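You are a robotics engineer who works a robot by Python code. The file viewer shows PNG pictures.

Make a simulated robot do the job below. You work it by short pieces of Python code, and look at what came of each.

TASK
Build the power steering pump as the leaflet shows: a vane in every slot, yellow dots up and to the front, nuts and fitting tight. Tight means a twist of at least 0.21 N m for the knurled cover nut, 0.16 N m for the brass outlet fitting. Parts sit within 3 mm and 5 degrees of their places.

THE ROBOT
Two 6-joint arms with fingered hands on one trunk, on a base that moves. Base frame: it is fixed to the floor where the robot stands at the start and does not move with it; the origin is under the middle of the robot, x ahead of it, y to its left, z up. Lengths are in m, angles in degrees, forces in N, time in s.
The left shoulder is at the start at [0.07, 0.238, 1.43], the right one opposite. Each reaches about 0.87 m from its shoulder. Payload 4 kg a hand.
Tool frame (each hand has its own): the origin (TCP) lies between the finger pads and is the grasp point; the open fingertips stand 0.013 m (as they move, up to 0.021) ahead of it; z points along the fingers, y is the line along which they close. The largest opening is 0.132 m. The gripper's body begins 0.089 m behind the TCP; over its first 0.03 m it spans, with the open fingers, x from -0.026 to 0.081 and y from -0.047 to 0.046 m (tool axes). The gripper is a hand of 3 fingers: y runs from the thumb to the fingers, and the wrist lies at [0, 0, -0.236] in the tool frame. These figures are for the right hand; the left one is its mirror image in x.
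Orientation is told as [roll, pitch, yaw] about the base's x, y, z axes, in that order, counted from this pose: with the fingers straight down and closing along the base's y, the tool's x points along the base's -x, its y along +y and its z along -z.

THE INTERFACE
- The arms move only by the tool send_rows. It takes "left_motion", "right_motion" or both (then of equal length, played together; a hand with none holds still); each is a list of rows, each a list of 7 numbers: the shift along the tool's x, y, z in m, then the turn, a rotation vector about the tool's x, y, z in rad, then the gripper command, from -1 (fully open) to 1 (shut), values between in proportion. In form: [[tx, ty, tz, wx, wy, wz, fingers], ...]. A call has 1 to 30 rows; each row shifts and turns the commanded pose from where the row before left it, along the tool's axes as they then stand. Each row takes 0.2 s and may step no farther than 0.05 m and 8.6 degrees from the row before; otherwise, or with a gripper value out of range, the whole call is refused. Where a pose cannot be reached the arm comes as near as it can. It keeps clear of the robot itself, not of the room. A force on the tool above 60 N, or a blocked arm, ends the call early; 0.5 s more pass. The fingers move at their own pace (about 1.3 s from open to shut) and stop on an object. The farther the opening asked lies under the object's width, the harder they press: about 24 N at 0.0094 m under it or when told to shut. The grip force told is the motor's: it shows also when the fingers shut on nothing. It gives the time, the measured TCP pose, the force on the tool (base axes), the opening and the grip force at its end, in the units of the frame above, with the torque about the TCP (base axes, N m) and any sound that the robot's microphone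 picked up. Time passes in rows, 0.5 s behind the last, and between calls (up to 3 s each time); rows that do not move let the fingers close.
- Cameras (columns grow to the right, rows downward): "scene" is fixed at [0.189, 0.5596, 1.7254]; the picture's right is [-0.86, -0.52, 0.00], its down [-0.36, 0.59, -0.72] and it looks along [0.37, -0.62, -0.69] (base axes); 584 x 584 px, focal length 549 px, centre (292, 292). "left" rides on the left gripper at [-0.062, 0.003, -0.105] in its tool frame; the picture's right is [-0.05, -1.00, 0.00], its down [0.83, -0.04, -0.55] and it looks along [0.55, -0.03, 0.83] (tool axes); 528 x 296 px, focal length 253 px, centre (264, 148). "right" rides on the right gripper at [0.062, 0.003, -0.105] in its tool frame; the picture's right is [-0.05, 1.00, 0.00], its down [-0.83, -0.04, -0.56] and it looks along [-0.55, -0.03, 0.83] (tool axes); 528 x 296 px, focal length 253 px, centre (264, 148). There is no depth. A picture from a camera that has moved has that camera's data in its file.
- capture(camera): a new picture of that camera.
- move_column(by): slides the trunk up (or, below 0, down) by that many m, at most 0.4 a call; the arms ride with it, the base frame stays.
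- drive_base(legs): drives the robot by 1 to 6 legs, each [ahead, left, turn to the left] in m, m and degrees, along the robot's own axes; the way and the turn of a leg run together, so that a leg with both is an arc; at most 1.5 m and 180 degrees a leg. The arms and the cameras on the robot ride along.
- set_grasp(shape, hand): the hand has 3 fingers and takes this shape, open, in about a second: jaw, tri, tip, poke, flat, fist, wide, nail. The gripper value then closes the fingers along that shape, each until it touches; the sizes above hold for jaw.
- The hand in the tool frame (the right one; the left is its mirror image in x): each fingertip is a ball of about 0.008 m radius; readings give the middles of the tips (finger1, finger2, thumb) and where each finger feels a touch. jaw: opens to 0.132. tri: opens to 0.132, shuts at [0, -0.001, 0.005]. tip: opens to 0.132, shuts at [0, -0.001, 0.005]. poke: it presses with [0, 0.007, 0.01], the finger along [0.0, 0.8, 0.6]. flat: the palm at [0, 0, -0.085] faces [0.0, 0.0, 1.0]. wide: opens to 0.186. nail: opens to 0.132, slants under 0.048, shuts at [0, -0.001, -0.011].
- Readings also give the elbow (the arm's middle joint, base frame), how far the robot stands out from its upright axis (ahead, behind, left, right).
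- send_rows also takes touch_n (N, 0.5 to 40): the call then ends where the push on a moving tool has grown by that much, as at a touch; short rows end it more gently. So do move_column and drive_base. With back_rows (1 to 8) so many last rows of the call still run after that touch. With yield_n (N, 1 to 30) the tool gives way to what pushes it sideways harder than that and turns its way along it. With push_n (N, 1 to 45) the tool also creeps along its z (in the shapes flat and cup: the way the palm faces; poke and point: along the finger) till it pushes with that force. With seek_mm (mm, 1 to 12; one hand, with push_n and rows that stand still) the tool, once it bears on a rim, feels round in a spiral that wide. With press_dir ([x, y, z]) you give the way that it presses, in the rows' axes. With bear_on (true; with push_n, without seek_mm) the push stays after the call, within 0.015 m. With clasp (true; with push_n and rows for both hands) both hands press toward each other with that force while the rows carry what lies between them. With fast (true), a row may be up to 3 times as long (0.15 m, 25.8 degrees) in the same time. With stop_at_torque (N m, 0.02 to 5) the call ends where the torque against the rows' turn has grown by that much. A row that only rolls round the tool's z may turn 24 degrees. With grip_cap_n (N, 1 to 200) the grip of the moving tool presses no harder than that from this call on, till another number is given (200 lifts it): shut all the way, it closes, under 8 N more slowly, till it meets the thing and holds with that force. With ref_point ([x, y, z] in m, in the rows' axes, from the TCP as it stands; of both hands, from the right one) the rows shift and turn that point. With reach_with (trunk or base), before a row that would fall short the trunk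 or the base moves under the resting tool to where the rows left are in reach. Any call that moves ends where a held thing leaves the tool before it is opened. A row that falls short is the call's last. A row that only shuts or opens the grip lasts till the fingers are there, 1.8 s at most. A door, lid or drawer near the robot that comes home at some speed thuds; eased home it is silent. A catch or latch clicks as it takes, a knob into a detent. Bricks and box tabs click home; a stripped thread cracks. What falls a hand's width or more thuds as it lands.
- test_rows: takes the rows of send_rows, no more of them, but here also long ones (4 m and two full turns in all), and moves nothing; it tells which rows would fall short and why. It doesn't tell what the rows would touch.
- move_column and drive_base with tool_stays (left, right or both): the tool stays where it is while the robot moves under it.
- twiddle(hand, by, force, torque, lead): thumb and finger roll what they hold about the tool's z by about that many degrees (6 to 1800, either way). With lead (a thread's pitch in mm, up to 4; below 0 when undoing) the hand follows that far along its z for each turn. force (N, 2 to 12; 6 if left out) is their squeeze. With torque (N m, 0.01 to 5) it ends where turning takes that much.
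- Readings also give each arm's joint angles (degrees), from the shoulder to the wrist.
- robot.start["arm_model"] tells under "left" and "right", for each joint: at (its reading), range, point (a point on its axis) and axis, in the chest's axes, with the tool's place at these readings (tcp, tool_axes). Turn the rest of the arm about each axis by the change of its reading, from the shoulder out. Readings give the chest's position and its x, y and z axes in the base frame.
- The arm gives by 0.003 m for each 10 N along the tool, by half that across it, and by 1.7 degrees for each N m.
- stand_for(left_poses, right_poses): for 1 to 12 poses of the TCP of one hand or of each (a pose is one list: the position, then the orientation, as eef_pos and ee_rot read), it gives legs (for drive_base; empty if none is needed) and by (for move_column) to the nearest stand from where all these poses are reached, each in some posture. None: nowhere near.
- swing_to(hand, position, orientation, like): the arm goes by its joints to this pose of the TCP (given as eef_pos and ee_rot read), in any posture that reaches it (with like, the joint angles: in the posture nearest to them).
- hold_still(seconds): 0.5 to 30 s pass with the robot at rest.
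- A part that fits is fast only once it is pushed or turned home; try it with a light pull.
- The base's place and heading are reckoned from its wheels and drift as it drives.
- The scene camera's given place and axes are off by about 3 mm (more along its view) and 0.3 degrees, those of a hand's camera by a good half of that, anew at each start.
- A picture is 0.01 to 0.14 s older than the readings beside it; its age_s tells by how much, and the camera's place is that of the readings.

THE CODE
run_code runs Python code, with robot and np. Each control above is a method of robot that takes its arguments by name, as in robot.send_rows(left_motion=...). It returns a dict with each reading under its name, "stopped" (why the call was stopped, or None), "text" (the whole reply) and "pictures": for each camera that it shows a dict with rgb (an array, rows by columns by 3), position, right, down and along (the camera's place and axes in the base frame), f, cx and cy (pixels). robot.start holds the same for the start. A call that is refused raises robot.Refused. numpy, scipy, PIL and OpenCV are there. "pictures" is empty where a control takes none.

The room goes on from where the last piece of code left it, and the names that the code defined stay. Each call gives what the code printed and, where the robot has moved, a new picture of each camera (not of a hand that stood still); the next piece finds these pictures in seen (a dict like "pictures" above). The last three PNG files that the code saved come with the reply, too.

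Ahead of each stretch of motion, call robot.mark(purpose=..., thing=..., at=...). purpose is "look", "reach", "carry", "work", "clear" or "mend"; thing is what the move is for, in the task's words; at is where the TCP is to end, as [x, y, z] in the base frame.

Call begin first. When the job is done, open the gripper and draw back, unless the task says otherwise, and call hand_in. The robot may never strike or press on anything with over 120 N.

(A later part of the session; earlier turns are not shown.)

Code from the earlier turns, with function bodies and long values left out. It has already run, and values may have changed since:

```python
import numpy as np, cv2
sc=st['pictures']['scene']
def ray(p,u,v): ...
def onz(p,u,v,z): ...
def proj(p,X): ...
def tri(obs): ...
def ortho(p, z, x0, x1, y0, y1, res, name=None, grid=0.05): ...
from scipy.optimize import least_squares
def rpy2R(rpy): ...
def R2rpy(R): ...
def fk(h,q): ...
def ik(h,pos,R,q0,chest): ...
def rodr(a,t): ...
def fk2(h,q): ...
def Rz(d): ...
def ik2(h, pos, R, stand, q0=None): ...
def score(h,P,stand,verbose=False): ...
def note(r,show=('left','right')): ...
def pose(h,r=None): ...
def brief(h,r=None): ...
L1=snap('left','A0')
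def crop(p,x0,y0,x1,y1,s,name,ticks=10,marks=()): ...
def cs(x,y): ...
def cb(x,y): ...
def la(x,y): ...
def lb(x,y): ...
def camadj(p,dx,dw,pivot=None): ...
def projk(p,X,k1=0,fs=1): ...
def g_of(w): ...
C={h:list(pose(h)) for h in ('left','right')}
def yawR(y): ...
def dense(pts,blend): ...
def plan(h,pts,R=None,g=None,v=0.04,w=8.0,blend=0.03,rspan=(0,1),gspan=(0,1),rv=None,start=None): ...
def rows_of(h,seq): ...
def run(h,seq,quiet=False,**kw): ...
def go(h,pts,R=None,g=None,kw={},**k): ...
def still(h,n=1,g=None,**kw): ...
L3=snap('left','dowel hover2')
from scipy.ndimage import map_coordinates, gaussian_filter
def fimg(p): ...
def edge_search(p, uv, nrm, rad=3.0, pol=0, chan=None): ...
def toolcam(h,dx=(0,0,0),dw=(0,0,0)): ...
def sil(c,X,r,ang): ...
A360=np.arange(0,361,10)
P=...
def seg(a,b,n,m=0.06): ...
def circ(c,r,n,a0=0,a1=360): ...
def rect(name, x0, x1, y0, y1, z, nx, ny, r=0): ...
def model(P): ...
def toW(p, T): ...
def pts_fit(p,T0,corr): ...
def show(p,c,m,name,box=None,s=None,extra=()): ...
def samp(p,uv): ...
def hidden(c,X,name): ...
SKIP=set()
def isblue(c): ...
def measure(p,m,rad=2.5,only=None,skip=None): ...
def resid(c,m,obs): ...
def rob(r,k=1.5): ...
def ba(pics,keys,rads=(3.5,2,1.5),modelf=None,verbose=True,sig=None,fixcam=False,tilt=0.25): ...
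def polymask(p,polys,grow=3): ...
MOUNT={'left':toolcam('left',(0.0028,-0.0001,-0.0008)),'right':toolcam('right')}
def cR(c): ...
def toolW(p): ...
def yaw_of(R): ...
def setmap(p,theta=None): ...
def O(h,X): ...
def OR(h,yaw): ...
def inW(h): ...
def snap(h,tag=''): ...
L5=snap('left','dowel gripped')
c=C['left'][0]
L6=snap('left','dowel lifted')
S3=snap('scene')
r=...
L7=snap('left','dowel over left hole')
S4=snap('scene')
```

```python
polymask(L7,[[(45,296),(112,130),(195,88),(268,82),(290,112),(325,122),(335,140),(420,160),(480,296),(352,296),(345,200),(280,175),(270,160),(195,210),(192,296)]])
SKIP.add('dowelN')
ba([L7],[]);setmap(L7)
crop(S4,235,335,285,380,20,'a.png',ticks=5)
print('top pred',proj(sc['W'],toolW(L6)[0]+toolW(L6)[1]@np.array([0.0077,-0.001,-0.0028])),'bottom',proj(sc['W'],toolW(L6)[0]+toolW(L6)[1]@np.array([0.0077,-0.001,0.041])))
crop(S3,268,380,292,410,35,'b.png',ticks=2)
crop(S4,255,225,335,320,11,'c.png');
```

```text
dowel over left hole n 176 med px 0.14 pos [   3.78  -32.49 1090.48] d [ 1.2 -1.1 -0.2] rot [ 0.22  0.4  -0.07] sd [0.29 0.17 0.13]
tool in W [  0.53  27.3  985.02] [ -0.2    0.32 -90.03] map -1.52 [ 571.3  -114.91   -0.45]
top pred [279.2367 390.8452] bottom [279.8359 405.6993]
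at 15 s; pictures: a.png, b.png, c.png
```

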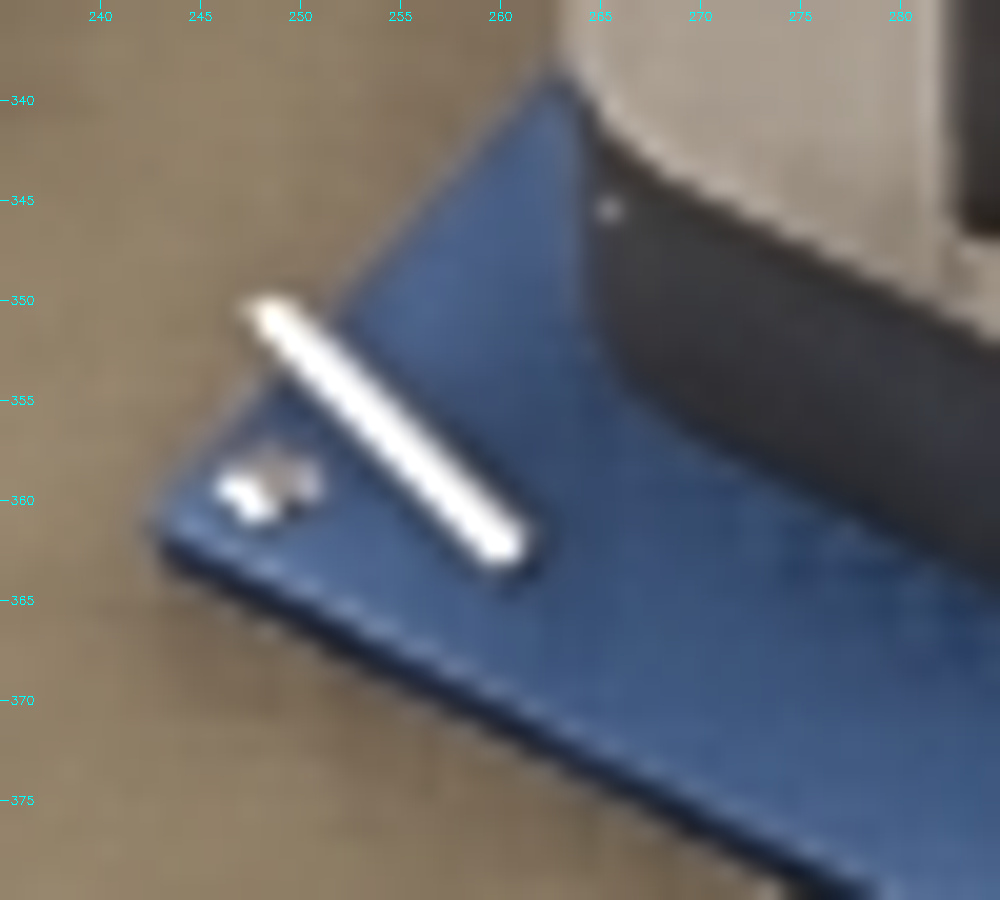

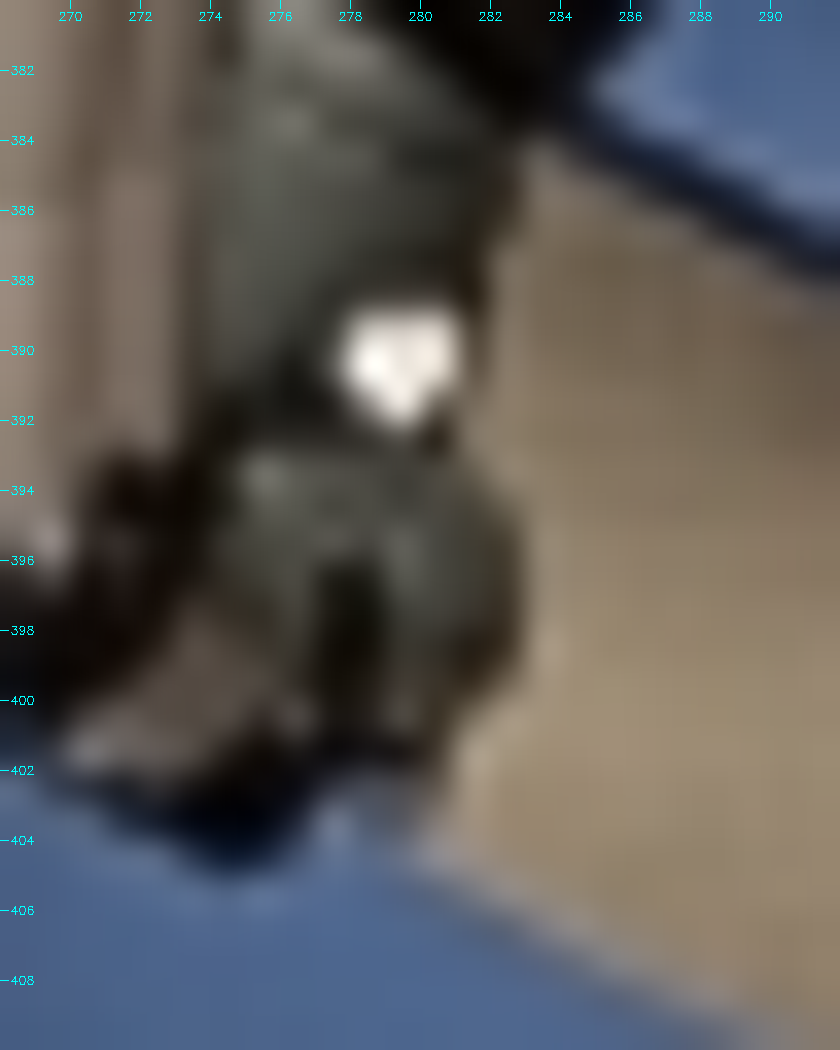

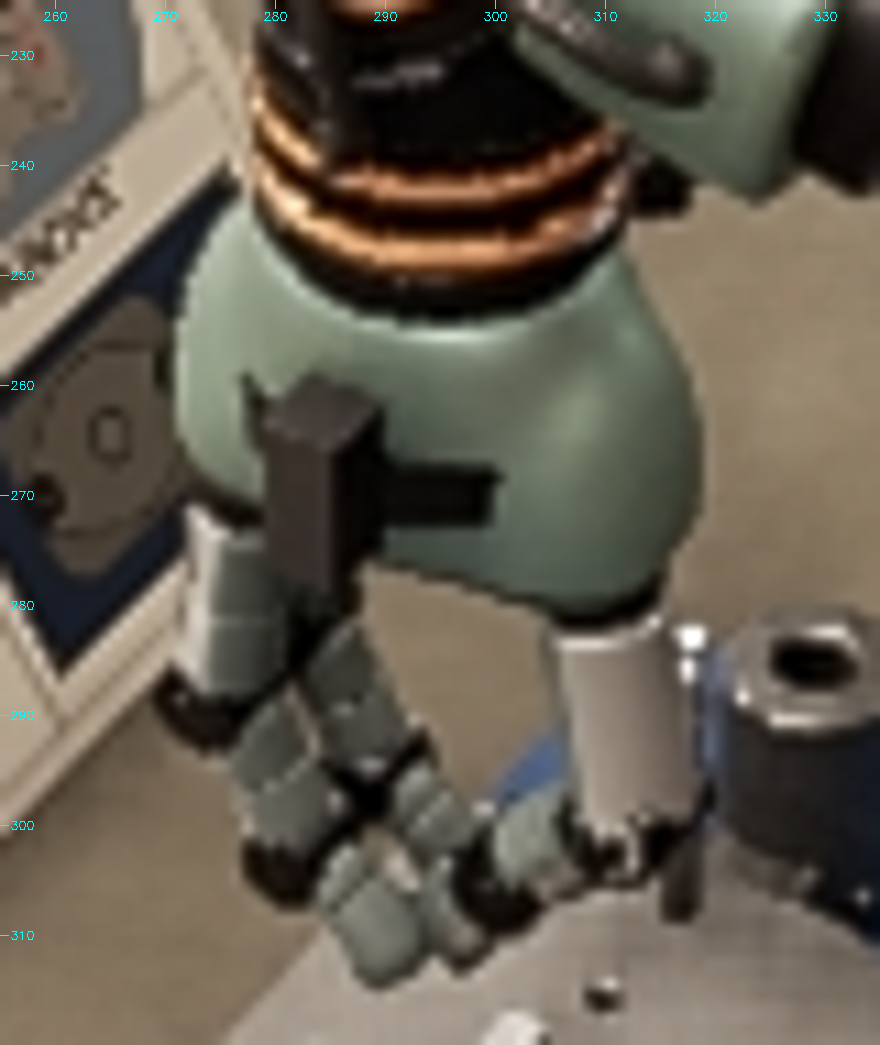

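```python
a=onz(sc['W'],248.2,350.4,0.8706);b=onz(sc['W'],260.4,362.5,0.8706);print(a,b,np.linalg.norm(a-b),np.degrees(np.arctan2(*(a-b)[1::-1])))
def onx(c,u,v,x):
    o,d=ray(c,u,v);return o+d*(x-o[0])/d[0]
mt=MOUNT['left']
for n,uv,x in [('f1 h1',(215,97),-0.0215),('f1 h2',(146,134),-0.0235),('th h1',(308,131),-0.010),('th h2',(393,165),-0.012),('f1 h1 w30',(175,95),-0.0215),('f1 h2 w30',(102,137),-0.0235),('th h1 w30',(352,134),-0.010),('th h2 w30',(438,175),-0.012),('open f1 h1',(77,96),-.0215),('open f1 h2',(45,145),-.0235),('open th h1',(441,138),-.010),('open th h2',(460,188),-.012)]:
    print(n,(onx(mt,*uv,x)*1000).round(1))
tp,tR=toolW(L7);scT=dict(position=tR.T@(sc['W']['position']-tp),f=sc['f'],cx=292,cy=292,**{k:tR.T@sc['W'][k] for k in('right','down','along')})
def ony(c,u,v,y):
    o,d=ray(c,u,v);return o+d*(y-o[1])/d[1]
print('box',ony(scT,283,270,0.0))
for n,uv,x in [('f2 h1',(279.5,305),.0215),('f2 h2',(272,290),.0235),('f2 base',(276,272),.0117),('th base',(310,281),0)]: print(n,(onx(scT,*uv,x)*1000).round(1))
print('stud top',tri([(sc['W'],*cb(397,410)),(L1['W'],*lb(1037,940)),(L7['W'],261,176.5)]))
print('hole L',tri([(sc['W'],*cb(467,553)),(L1['W'],*lb(868,705))]), onz(sc['W'],*cb(629,364),P['fz']))
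print('shaft',tri([(sc['W'],*cb(553,399)),(L1['W'],*lb(1198,771)),(L7['W'],266.3,43.8)]))
for uv in [(259,33),(273.6,33),(273.4,55.2),(259,54.6)]: print(onz(L7['W'],*uv,0.9255))
crop(L7,235,15,300,100,12,'a.png');
```

```text
[0.0728 0.087  0.8706] [0.0339 0.0994 0.8706] 0.04092269365217655 -17.766262871927317
f1 h1 [-21.5  19.4 -15.9]
f1 h2 [-23.5  32.4 -47.8]
th h1 [-10.  -17.2 -18.2]
th h2 [-12.  -40.8 -41.4]
f1 h1 w30 [-21.5  34.3 -15.8]
f1 h2 w30 [-23.5  42.6 -50.2]
th h1 w30 [-10.  -34.6 -19.1]
th h2 w30 [-12.  -53.  -45.6]
open f1 h1 [-21.5  67.2 -21. ]
open f1 h2 [-23.5  53.6 -54.8]
open th h1 [-10.  -70.6 -19.1]
open th h2 [-12.  -56.2 -51.3]
box [ 0.0351  0.     -0.1182]
f2 h1 [ 21.5  18.5 -12.6]
f2 h2 [ 23.5  33.1 -45.4]
f2 base [ 11.7  31.1 -81.7]
th base [  0.  -33.8 -82.3]
stud top (array([-0.0001,  0.0628,  0.9785]), [array([0. , 0.1]), array([ 0.5, -0.4]), array([0.7, 0.2])])
hole L (array([-0.0003,  0.036 ,  0.9092]), [array([ 0.1, -0.1]), array([-0.3, -0. ])]) [ 0.0005 -0.0343  0.9071]
shaft (array([-0.0001,  0.0008,  0.9269]), [array([-0.1,  0. ]), array([-0. ,  0.1]), array([ 0.3, -0.3])])
[ 0.0048 -0.0046  0.9255]
[-0.004  -0.0051  0.9255]
[-0.0048  0.0078  0.9255]
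[0.0043 0.0079 0.9255]
at 15 s; pictures: a.png
```

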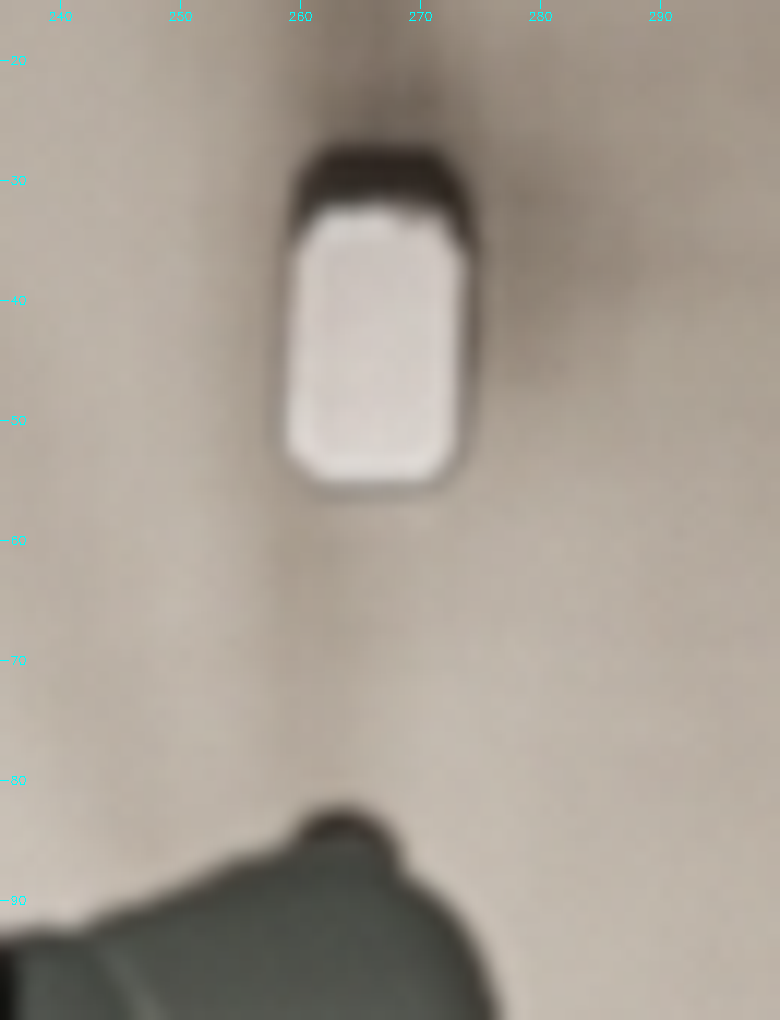

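```python
def fmask(p,w=None,grow=3):
    # rough finger silhouette from a stick model of the hand
    mt=MOUNT[p['cam']];tips=p['tips'];mk=np.zeros(p['rgb'].shape[:2],np.uint8)
    for i,t in enumerate(tips):
        y=abs(t[1]);sg=1 if i<2 else -1;x=t[0] if i<2 else 0
        if i<2: h1=np.interp(y,[.003,.019,.074],[.0194,.0343,.067]);h2=np.interp(y,[.003,.019,.074],[.0324,.0426,.0536]);z1=np.interp(y,[.003,.019,.074],[-.014,-.015,-.02]);z2=np.interp(y,[.003,.019,.074],[-.047,-.05,-.055])
        else: h1=np.interp(y,[.0045,.026,.075],[.0172,.0346,.0706]);h2=np.interp(y,[.0045,.026,.075],[.0408,.053,.0562]);z1=-.0185;z2=np.interp(y,[.0045,.026,.075],[-.0414,-.0456,-.0513])
        J=np.array([[x,t[1],t[2]],[x,sg*h1,z1],[x,sg*h2,z2],[x,sg*.033,-.082]]);rr=[.0095,.014,.017,.015]
        for k in range(3):
            for s_ in np.linspace(0,1,8):
                X=J[k]+(J[k+1]-J[k])*s_;cv2.fillPoly(mk,[np.int32(sil(mt,X,rr[k]+(rr[k+1]-rr[k])*s_,A360))],1)
    p['mask']=cv2.dilate(mk,np.ones((2*grow+1,2*grow+1),np.uint8))
def look(h,tag='',theta=None,rads=(3.5,2,1.5),upd=True,**k):
    p=snap(h,tag);fmask(p);p['skip']=set(SKIP);ba([p],[],rads=rads,**k)
    if upd: setmap(p,theta)
    return p
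def tipsil(p): return [sil(MOUNT[p['cam']],X,0.008,A360) for X in p['tips']]
robot.mark(purpose='reach',thing='dowel',at=list(O('left',(-0.0294,0.1913,0.898))))
r=go('left',[O('left',(-0.005,0.03,1.02)),O('left',(-0.0294,0.19,1.01)),O('left',(-0.0294,0.1913,0.93))],OR('left',-90),g_of(0.018),blend=0.04,gspan=(0,0.5))
L8=look('left','dowel2 hover')
show(L8,L8['W'],model(P),'a.png',(130,0,400,200),extra=tipsil(L8));
tp,tR=toolW(L8);print('dowel top in tool',tR.T@(np.array([P['vx1'],P['dy'],P['dz']])-tp))
```

```text
t 17.1 left [0.5439 0.0769 0.9299] [0.3, 0.0, -91.5] F [-0.8, 0.3, -0.2] T [-0.01, -0.03, 0.0] w 0.0178 g 0.1 stop: None
   meas-cmd mm [-3.1 -0.2  0.4] deg [-0.01 -0.3   0.02]
    ["left joints allow a turn about the tool's z of: [170.0, -160.0]"]
dowel2 hover n 112 med px 0.12 pos [ -26.78  130.22 1034.45] d [ 0.3 -1.9 -1.4] rot [0.19 0.11 0.11] sd [0.42 0.15 0.26]
tool in W [-29.47 189.77 928.84] [  0.19   0.19 -89.87] map -1.64 [ 570.99 -113.44    0.71]
dowel top in tool [-0.0045 -0.0005  0.0211]
at 17 s; pictures: scene, left, a.png
```

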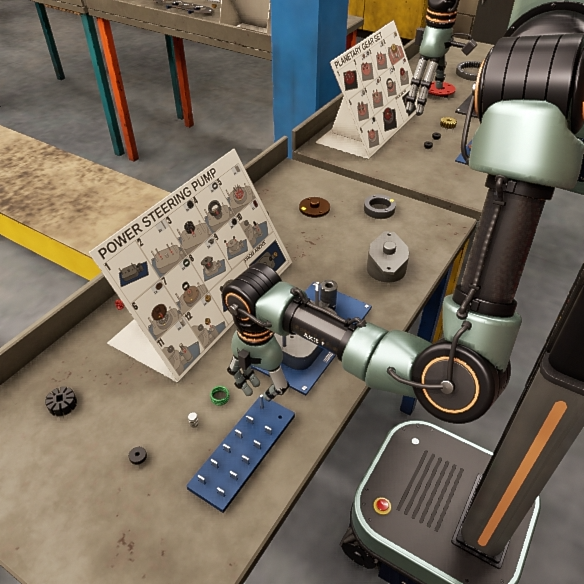

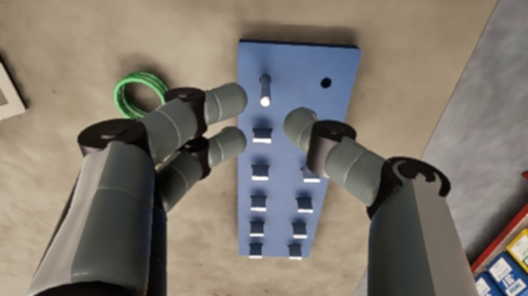

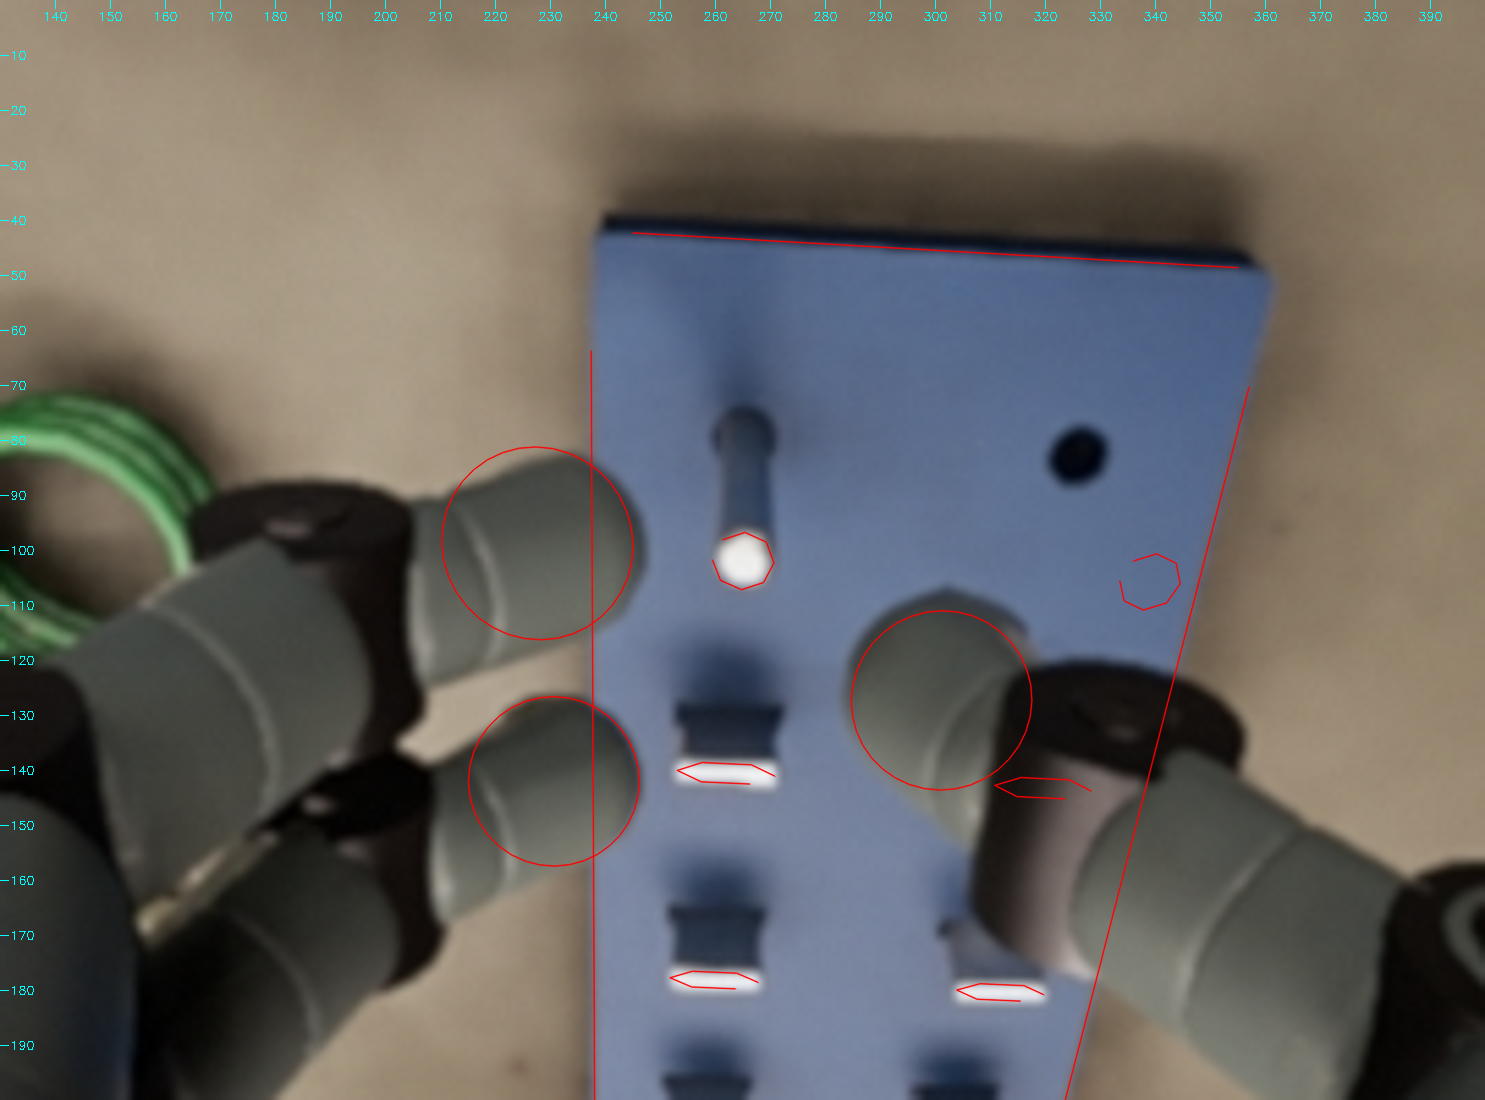

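```python
print(L8['tips'])
r=go('left',[O('left',(-0.0294,0.1913,0.915)),O('left',(-0.0294,0.1913,0.898))],OR('left',-90),v=0.015)
print(r['left_fingertips'])
L9=look('left','dowel2 at grip')
show(L9,L9['W'],model(P),'a.png',(190,60,340,180),extra=tipsil(L9));
tp,tR=toolW(L9);print('dowel top in tool',tR.T@(np.array([P['vx1'],P['dy'],P['dz']])-tp))
```

```text
[[-0.012, 0.0173, 0.0051], [0.0121, 0.0165, 0.0057], [0.0006, -0.0185, 0.0039]]
t 18.3 left [0.5461 0.0793 0.8999] [0.2, 0.0, -91.5] F [0.4, -0.3, 0.0] T [0.01, 0.0, 0.01] w 0.0178 g 0.0 stop: None
   meas-cmd mm [-1.   0.7  1.2] deg [-0.01 -0.2   0.14]
    ["left joints allow a turn about the tool's z of: [170.0, -170.0]"]
[[-0.012, 0.0173, 0.0051], [0.0121, 0.0165, 0.0057], [0.0006, -0.0185, 0.0039]]
dowel2 at grip n 118 med px 0.10 pos [ -25.62  132.54 1003.83] d [1.1 0.4 0. ] rot [ 0.24 -0.04 -0.09] sd [0.3  0.1  0.19]
tool in W [-28.13 192.18 898.27] [  0.24   0.24 -89.94] map -1.7 [ 569.5  -114.31    0.44]
dowel top in tool [-0.0068 -0.0018 -0.0095]
at 18 s; pictures: scene, left, a.png
```

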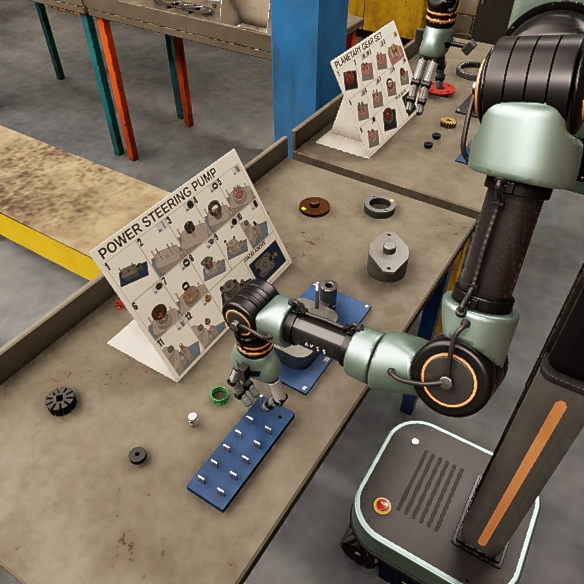

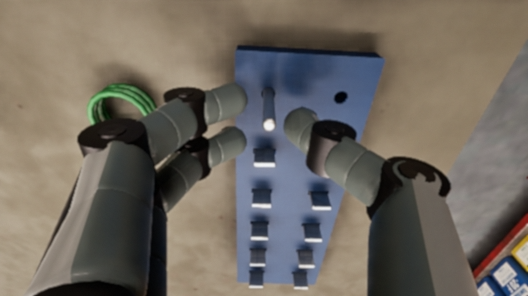

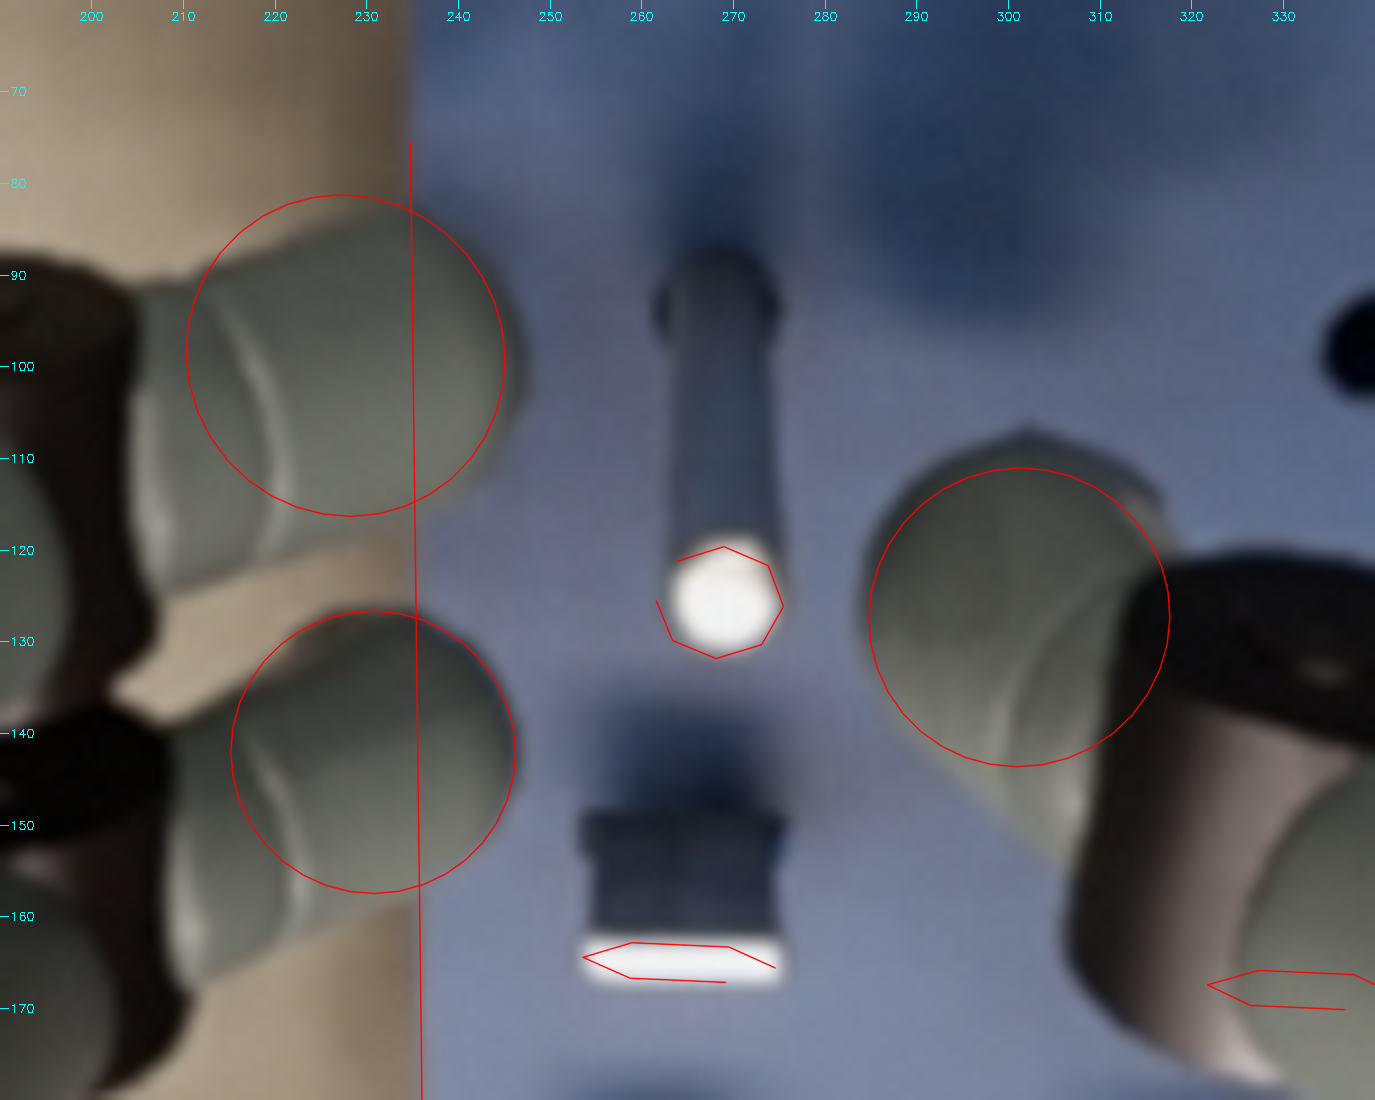

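```python
def blob(p,uv,r=8,thr=0.6):
    im=fimg(p).min(-1);u,v=uv
    for it in range(3):
        yy,xx=np.mgrid[:im.shape[0],:im.shape[1]];m=((xx+.5-u)**2+(yy+.5-v)**2<r*r)
        mx=im[m].max();w=np.clip((im-thr*mx)/(0.25*mx),0,1)*m;u=((xx+.5)*w).sum()/w.sum();v=((yy+.5)*w).sum()/w.sum()
    return np.array([u,v])
b9=blob(L9,(269,125.5));print(b9,onz(MOUNT['left'],*b9,-0.0095))
r=go('left',[C['left'][0]+C['left'][1]@np.array([-0.0011,-0.0014,0])])
L10=look('left','dowel2 at grip b')
b10=blob(L10,(266,127));print(b10,onz(MOUNT['left'],*b10,P['dz']*-1+toolW(L10)[0][2]))
```

```text
[269.1254 125.4779] [-0.007  -0.002  -0.0095]
t 18.7 left [0.5444 0.0798 0.8991] [0.2, 0.0, -91.5] F [0.3, -0.2, 0.2] T [-0.01, -0.02, -0.01] w 0.0178 g 0.0 stop: None
   meas-cmd mm [-1.3  2.2  0.4] deg [-0.01 -0.2   0.14]
    ["left joints allow a turn about the tool's z of: [170.0, -170.0]"]
dowel2 at grip b n 120 med px 0.12 pos [ -26.61  132.11 1004.3 ] d [0.2 0.2 0.2] rot [ 0.2  -0.   -0.07] sd [0.3 0.1 0.2]
tool in W [-29.27 191.67 898.7 ] [  0.2    0.2  -89.87] map -1.77 [ 568.97 -114.91    0.01]
[266.0711 126.2087] [-0.0063 -0.0007 -0.0091]
at 19 s; pictures: scene
```

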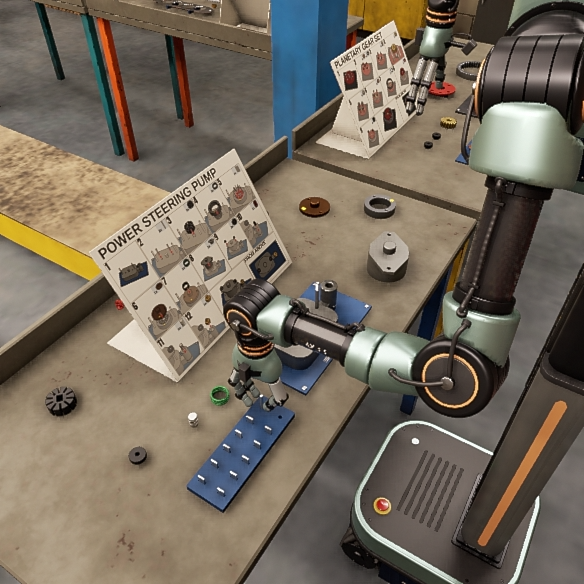

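```python
robot.mark(purpose='reach',thing='dowel',at=list(C['left'][0]))
r=still('left',1,g=1.0,grip_cap_n=4)
print(r['left_fingertips'],r.get('left_touch'))
L11=snap('left');print(blob(L11,b10))
crop(L11,210,70,320,160,12,'a.png',marks=tipsil(L11))
r=note(robot.hold_still(seconds=2));brief('left');print(r['left_fingertips'],r.get('left_touch'))
L12=snap('left');print(blob(L12,b10))
crop(L12,210,70,320,160,12,'b.png',marks=tipsil(L12));
```

```text
t 20.0 left [0.5444 0.08   0.8992] [0.2, 0.1, -91.5] F [0.2, 0.1, 0.0] T [0.01, 0.01, 0.0] w 0.0 g 4.3 stop: None
   meas-cmd mm [-1.3  2.4  0.5] deg [ 0.09 -0.2   0.14]
    ["left joints allow a turn about the tool's z of: [170.0, -170.0]"]
[[-0.0121, 0.0094, 0.0053], [0.0118, 0.0055, 0.0042], [-0.0002, -0.0074, 0.0041]] [[-0.008, 0.0041, 0.0048], None, [-0.0038, -0.0007, 0.0041]]
[260.7548 125.0167]
t 22.0 left [0.5444 0.0799 0.8991] [0.2, 0.0, -91.5] F [-0.4, 0.6, 0.3] T [-0.02, 0.01, 0.02] w 0.0 g 3.8 stop: None
[[-0.0121, 0.0094, 0.0053], [0.0122, 0.0042, 0.0042], [-0.0002, -0.0074, 0.0041]] [[-0.0072, 0.0042, 0.0045], None, [-0.0028, -0.0005, 0.0039]]
[260.4526 124.9484]
at 22 s; pictures: scene, left, a.png, b.png
```

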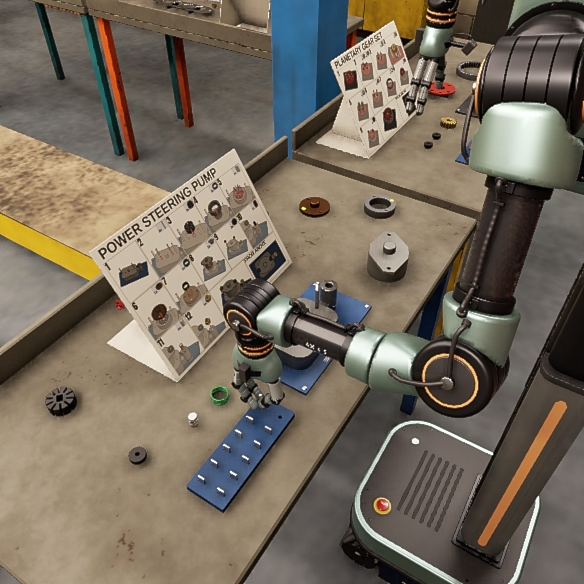

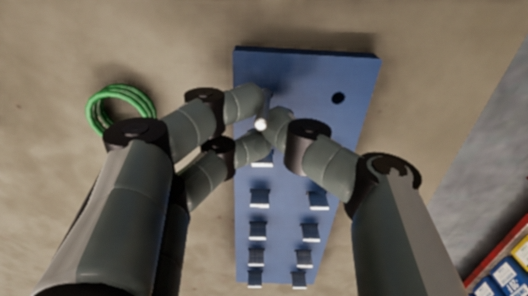

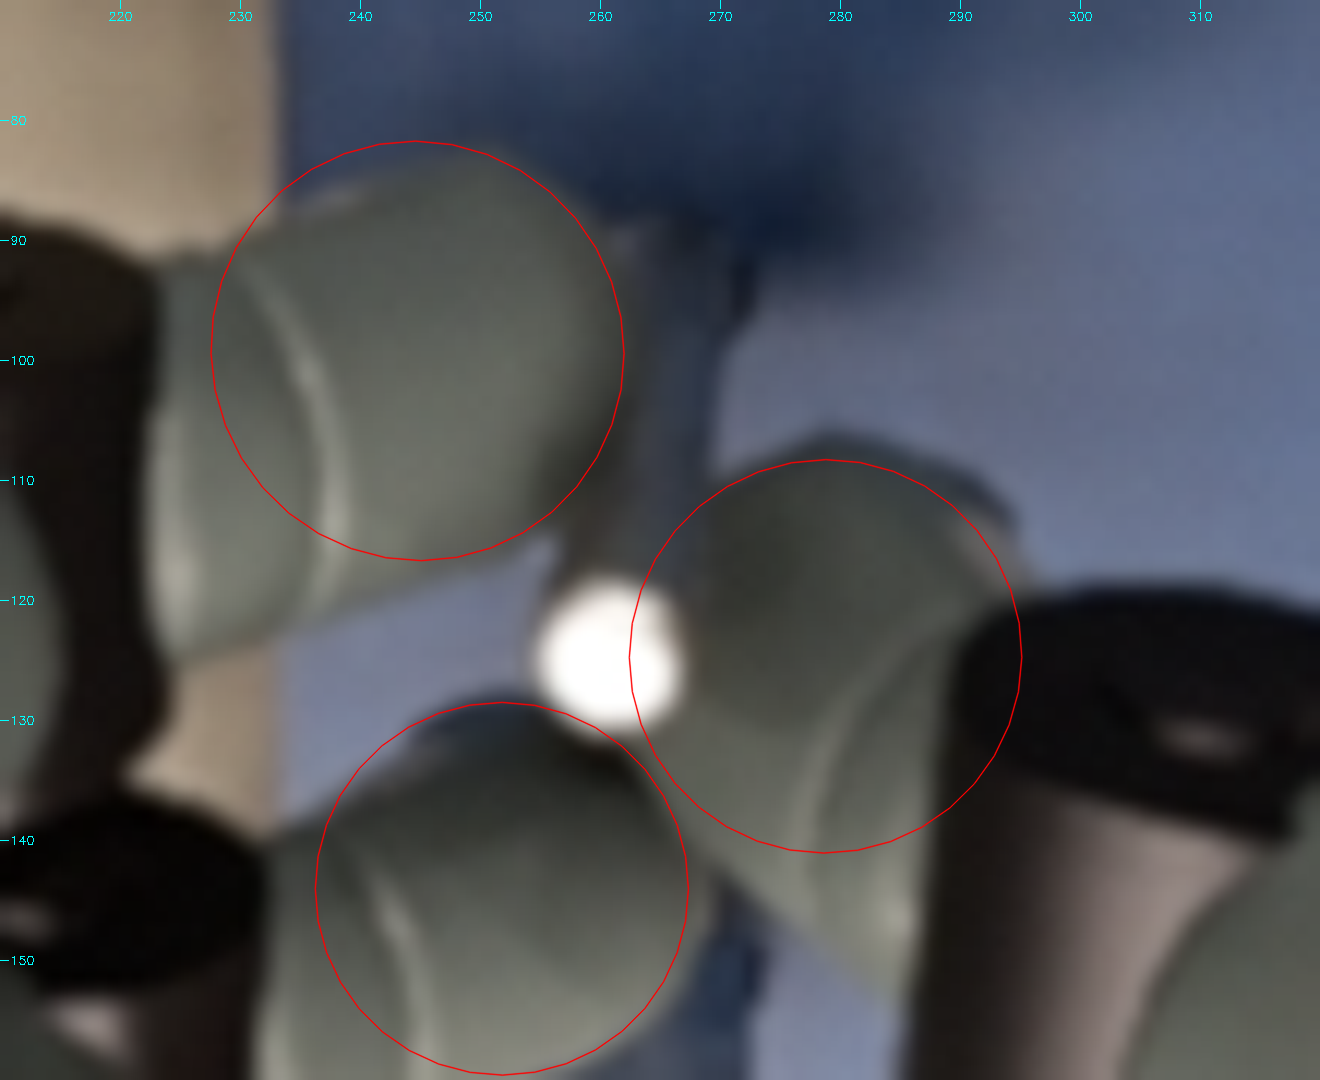

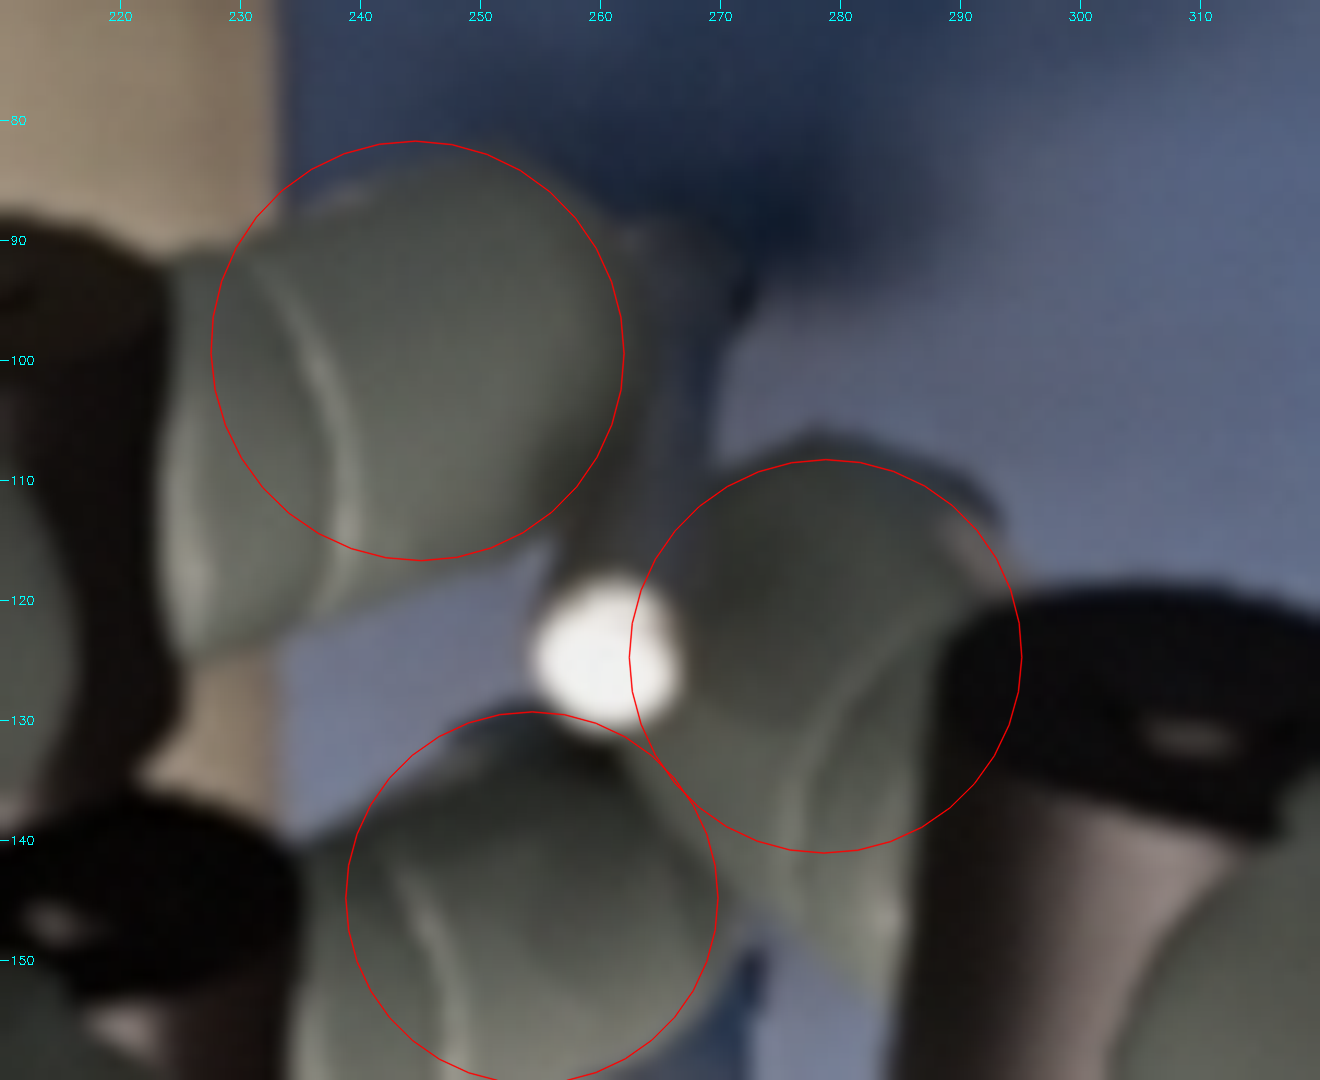

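```python
def track(a,b,box):
    x0,y0,x1,y1=box;A=np.float32(fimg(a).mean(-1));B=np.float32(fimg(b).mean(-1))
    def f(d):
        yy,xx=np.mgrid[y0:y1,x0:x1];v=map_coordinates(B,[yy+d[1],xx+d[0]],order=3);t=A[y0:y1,x0:x1]
        return ((v-v.mean())/v.std()-(t-t.mean())/t.std()).ravel()
    return least_squares(f,[0.1,0.1]).x.round(2)
BF1=(198,92,216,104);BTH=(298,125,320,138)
print('f1',track(L11,L12,BF1),'th',track(L11,L12,BTH))
robot.mark(purpose='carry',thing='dowel',at=list(O('left',(0,-0.028,0.93))))
c,Rc=C['left']
r=go('left',[c+Rc@np.array([0.0002,-0.0022,0]),c+Rc@np.array([0.0002,-0.0022,-0.003])],v=0.003,blend=0.0005)
print(r['left_fingertips'],r.get('left_touch'))
L13=snap('left');print(blob(L13,b10),'f1',track(L11,L13,BF1),'th',track(L11,L13,BTH))
crop(L13,210,70,320,160,12,'a.png',marks=tipsil(L13))
r=note(robot.hold_still(seconds=2));brief('left');print(r['left_fingertips'],r.get('left_touch'))
L14=snap('left');print(blob(L14,b10),'f1',track(L11,L14,BF1),'th',track(L11,L14,BTH))
crop(L14,210,70,320,160,12,'b.png',marks=tipsil(L14));
```

```text
f1 [ 1.23 -0.07] th [-1.01 -0.14]
t 22.9 left [0.5418 0.0784 0.9029] [0.3, 0.0, -91.5] F [0.3, -0.3, -0.4] T [-0.02, -0.04, 0.0] w 0.0 g 3.4 stop: None
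   meas-cmd mm [-1.7  0.6  1.2] deg [-0.01 -0.3   0.14]
    ["left joints allow a turn about the tool's z of: [170.0, -170.0]"]
[[-0.0121, 0.0094, 0.0053], [0.0122, 0.0042, 0.0042], [-0.0002, -0.0074, 0.0041]] [[-0.0082, 0.004, 0.0047], None, [-0.0032, -0.0011, 0.0044]]
[261.824 124.75 ] f1 [ 1.25 -0.07] th [-1.03 -0.14]
t 24.9 left [0.5417 0.0784 0.9029] [0.3, 0.0, -91.5] F [0.1, 0.4, 0.5] T [0.0, -0.03, 0.04] w 0.0 g 3.6 stop: None
[[-0.0121, 0.0094, 0.0053], [0.0122, 0.0042, 0.0042], [-0.0002, -0.0074, 0.0041]] [[-0.0079, 0.0048, 0.0044], None, [-0.0023, -0.0007, 0.0042]]
[261.9873 124.7516] f1 [ 1.26 -0.06] th [-1.04 -0.14]
at 25 s; pictures: scene, a.png, b.png
```

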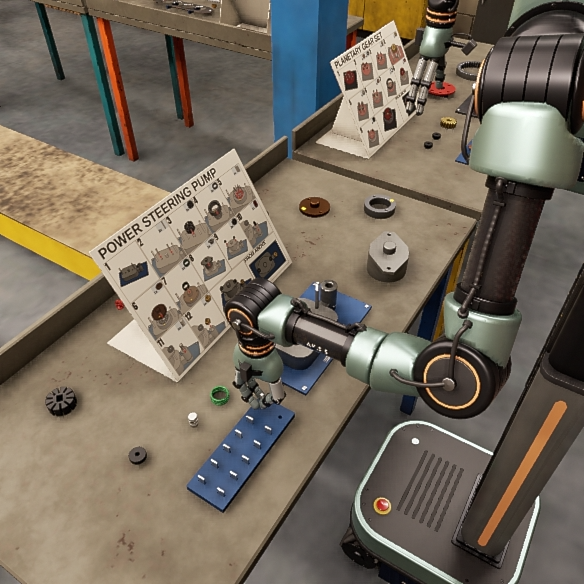

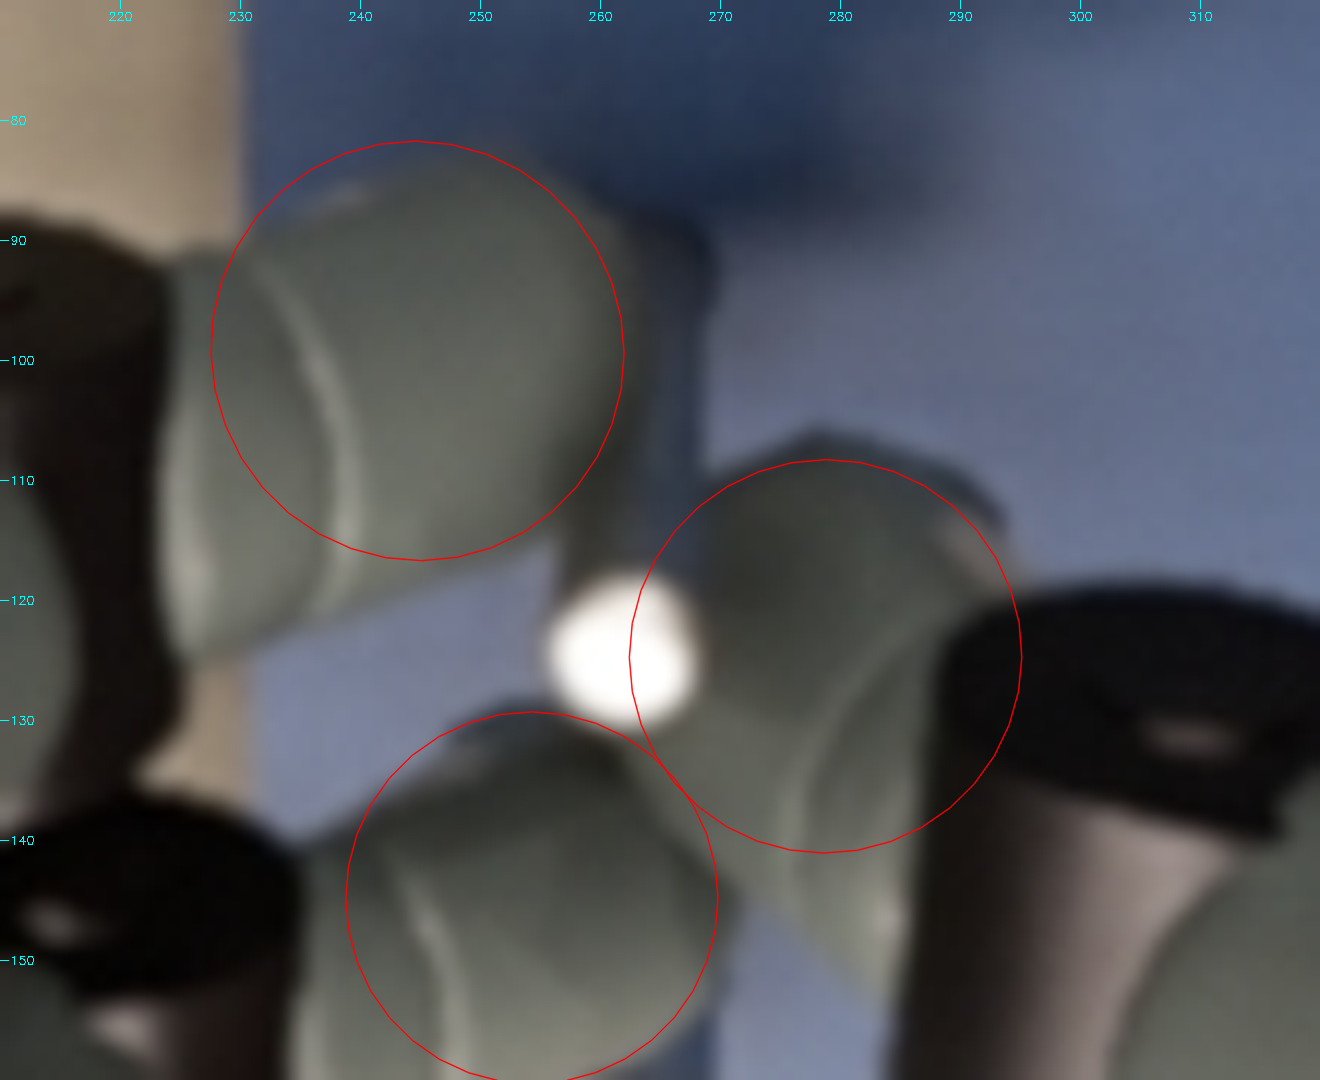

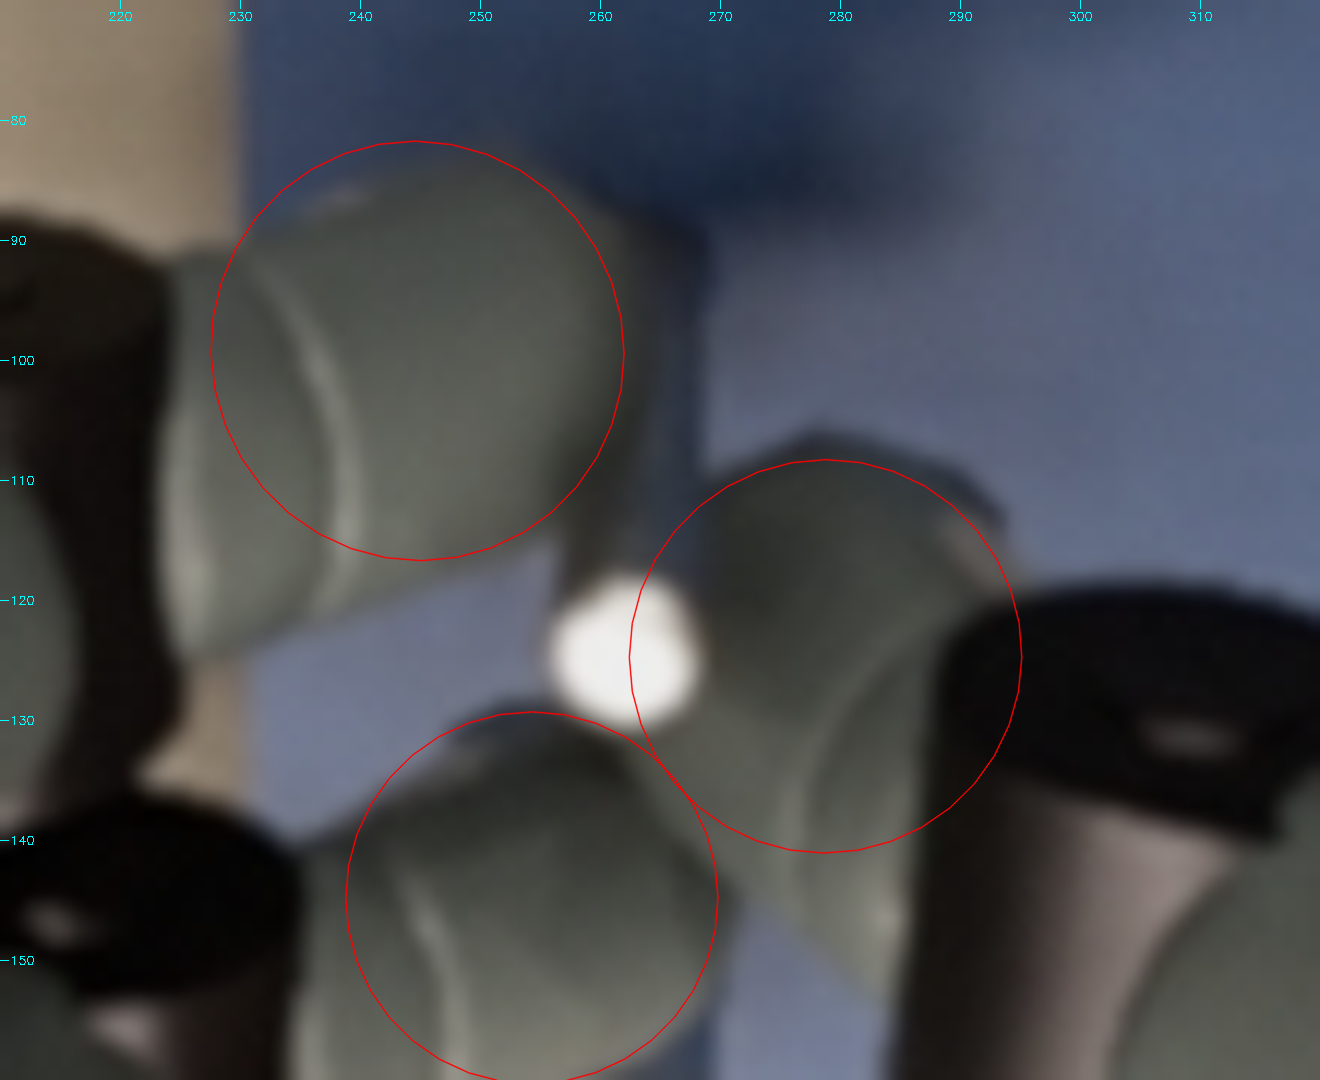

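```python
r=go('left',[C['left'][0]+[0,0,0.05]],v=0.012)
print(r['left_fingertips'],r.get('left_touch'))
L15=look('left','dowel2 lifted',upd=False);print(blob(L15,b10),'f1',track(L11,L15,BF1),'th',track(L11,L15,BTH))
crop(L15,225,70,305,140,15,'a.png',ticks=5);S5=snap('scene');crop(S5,240,360,285,410,20,'b.png',ticks=5);
```

```text
t 26.6 left [0.5412 0.0789 0.9531] [0.2, 0.0, -91.5] F [0.6, 0.6, -0.3] T [0.0, 0.0, 0.01] w 0.0 g 3.5 stop: None
   meas-cmd mm [-2.3  1.1  1.4] deg [-0.01 -0.2   0.14]
    ["left joints allow a turn about the tool's z of: [180.0, -160.0]"]
[[-0.0129, 0.0079, 0.0051], [0.0122, 0.0042, 0.0042], [-0.0002, -0.0074, 0.0041]] [[-0.0082, 0.0032, 0.005], None, [-0.0031, -0.0028, 0.0046]]
dowel2 lifted n 74 med px 0.12 pos [ -29.63  132.4  1056.18] d [-1.  -0.3 -1.3] rot [ 0.25  0.05 -0.17] sd [0.61 0.26 0.39]
[262.34  125.584] f1 [2.1  0.14] th [-0.28 -0.36]
at 27 s; pictures: scene, left, a.png, b.png
```

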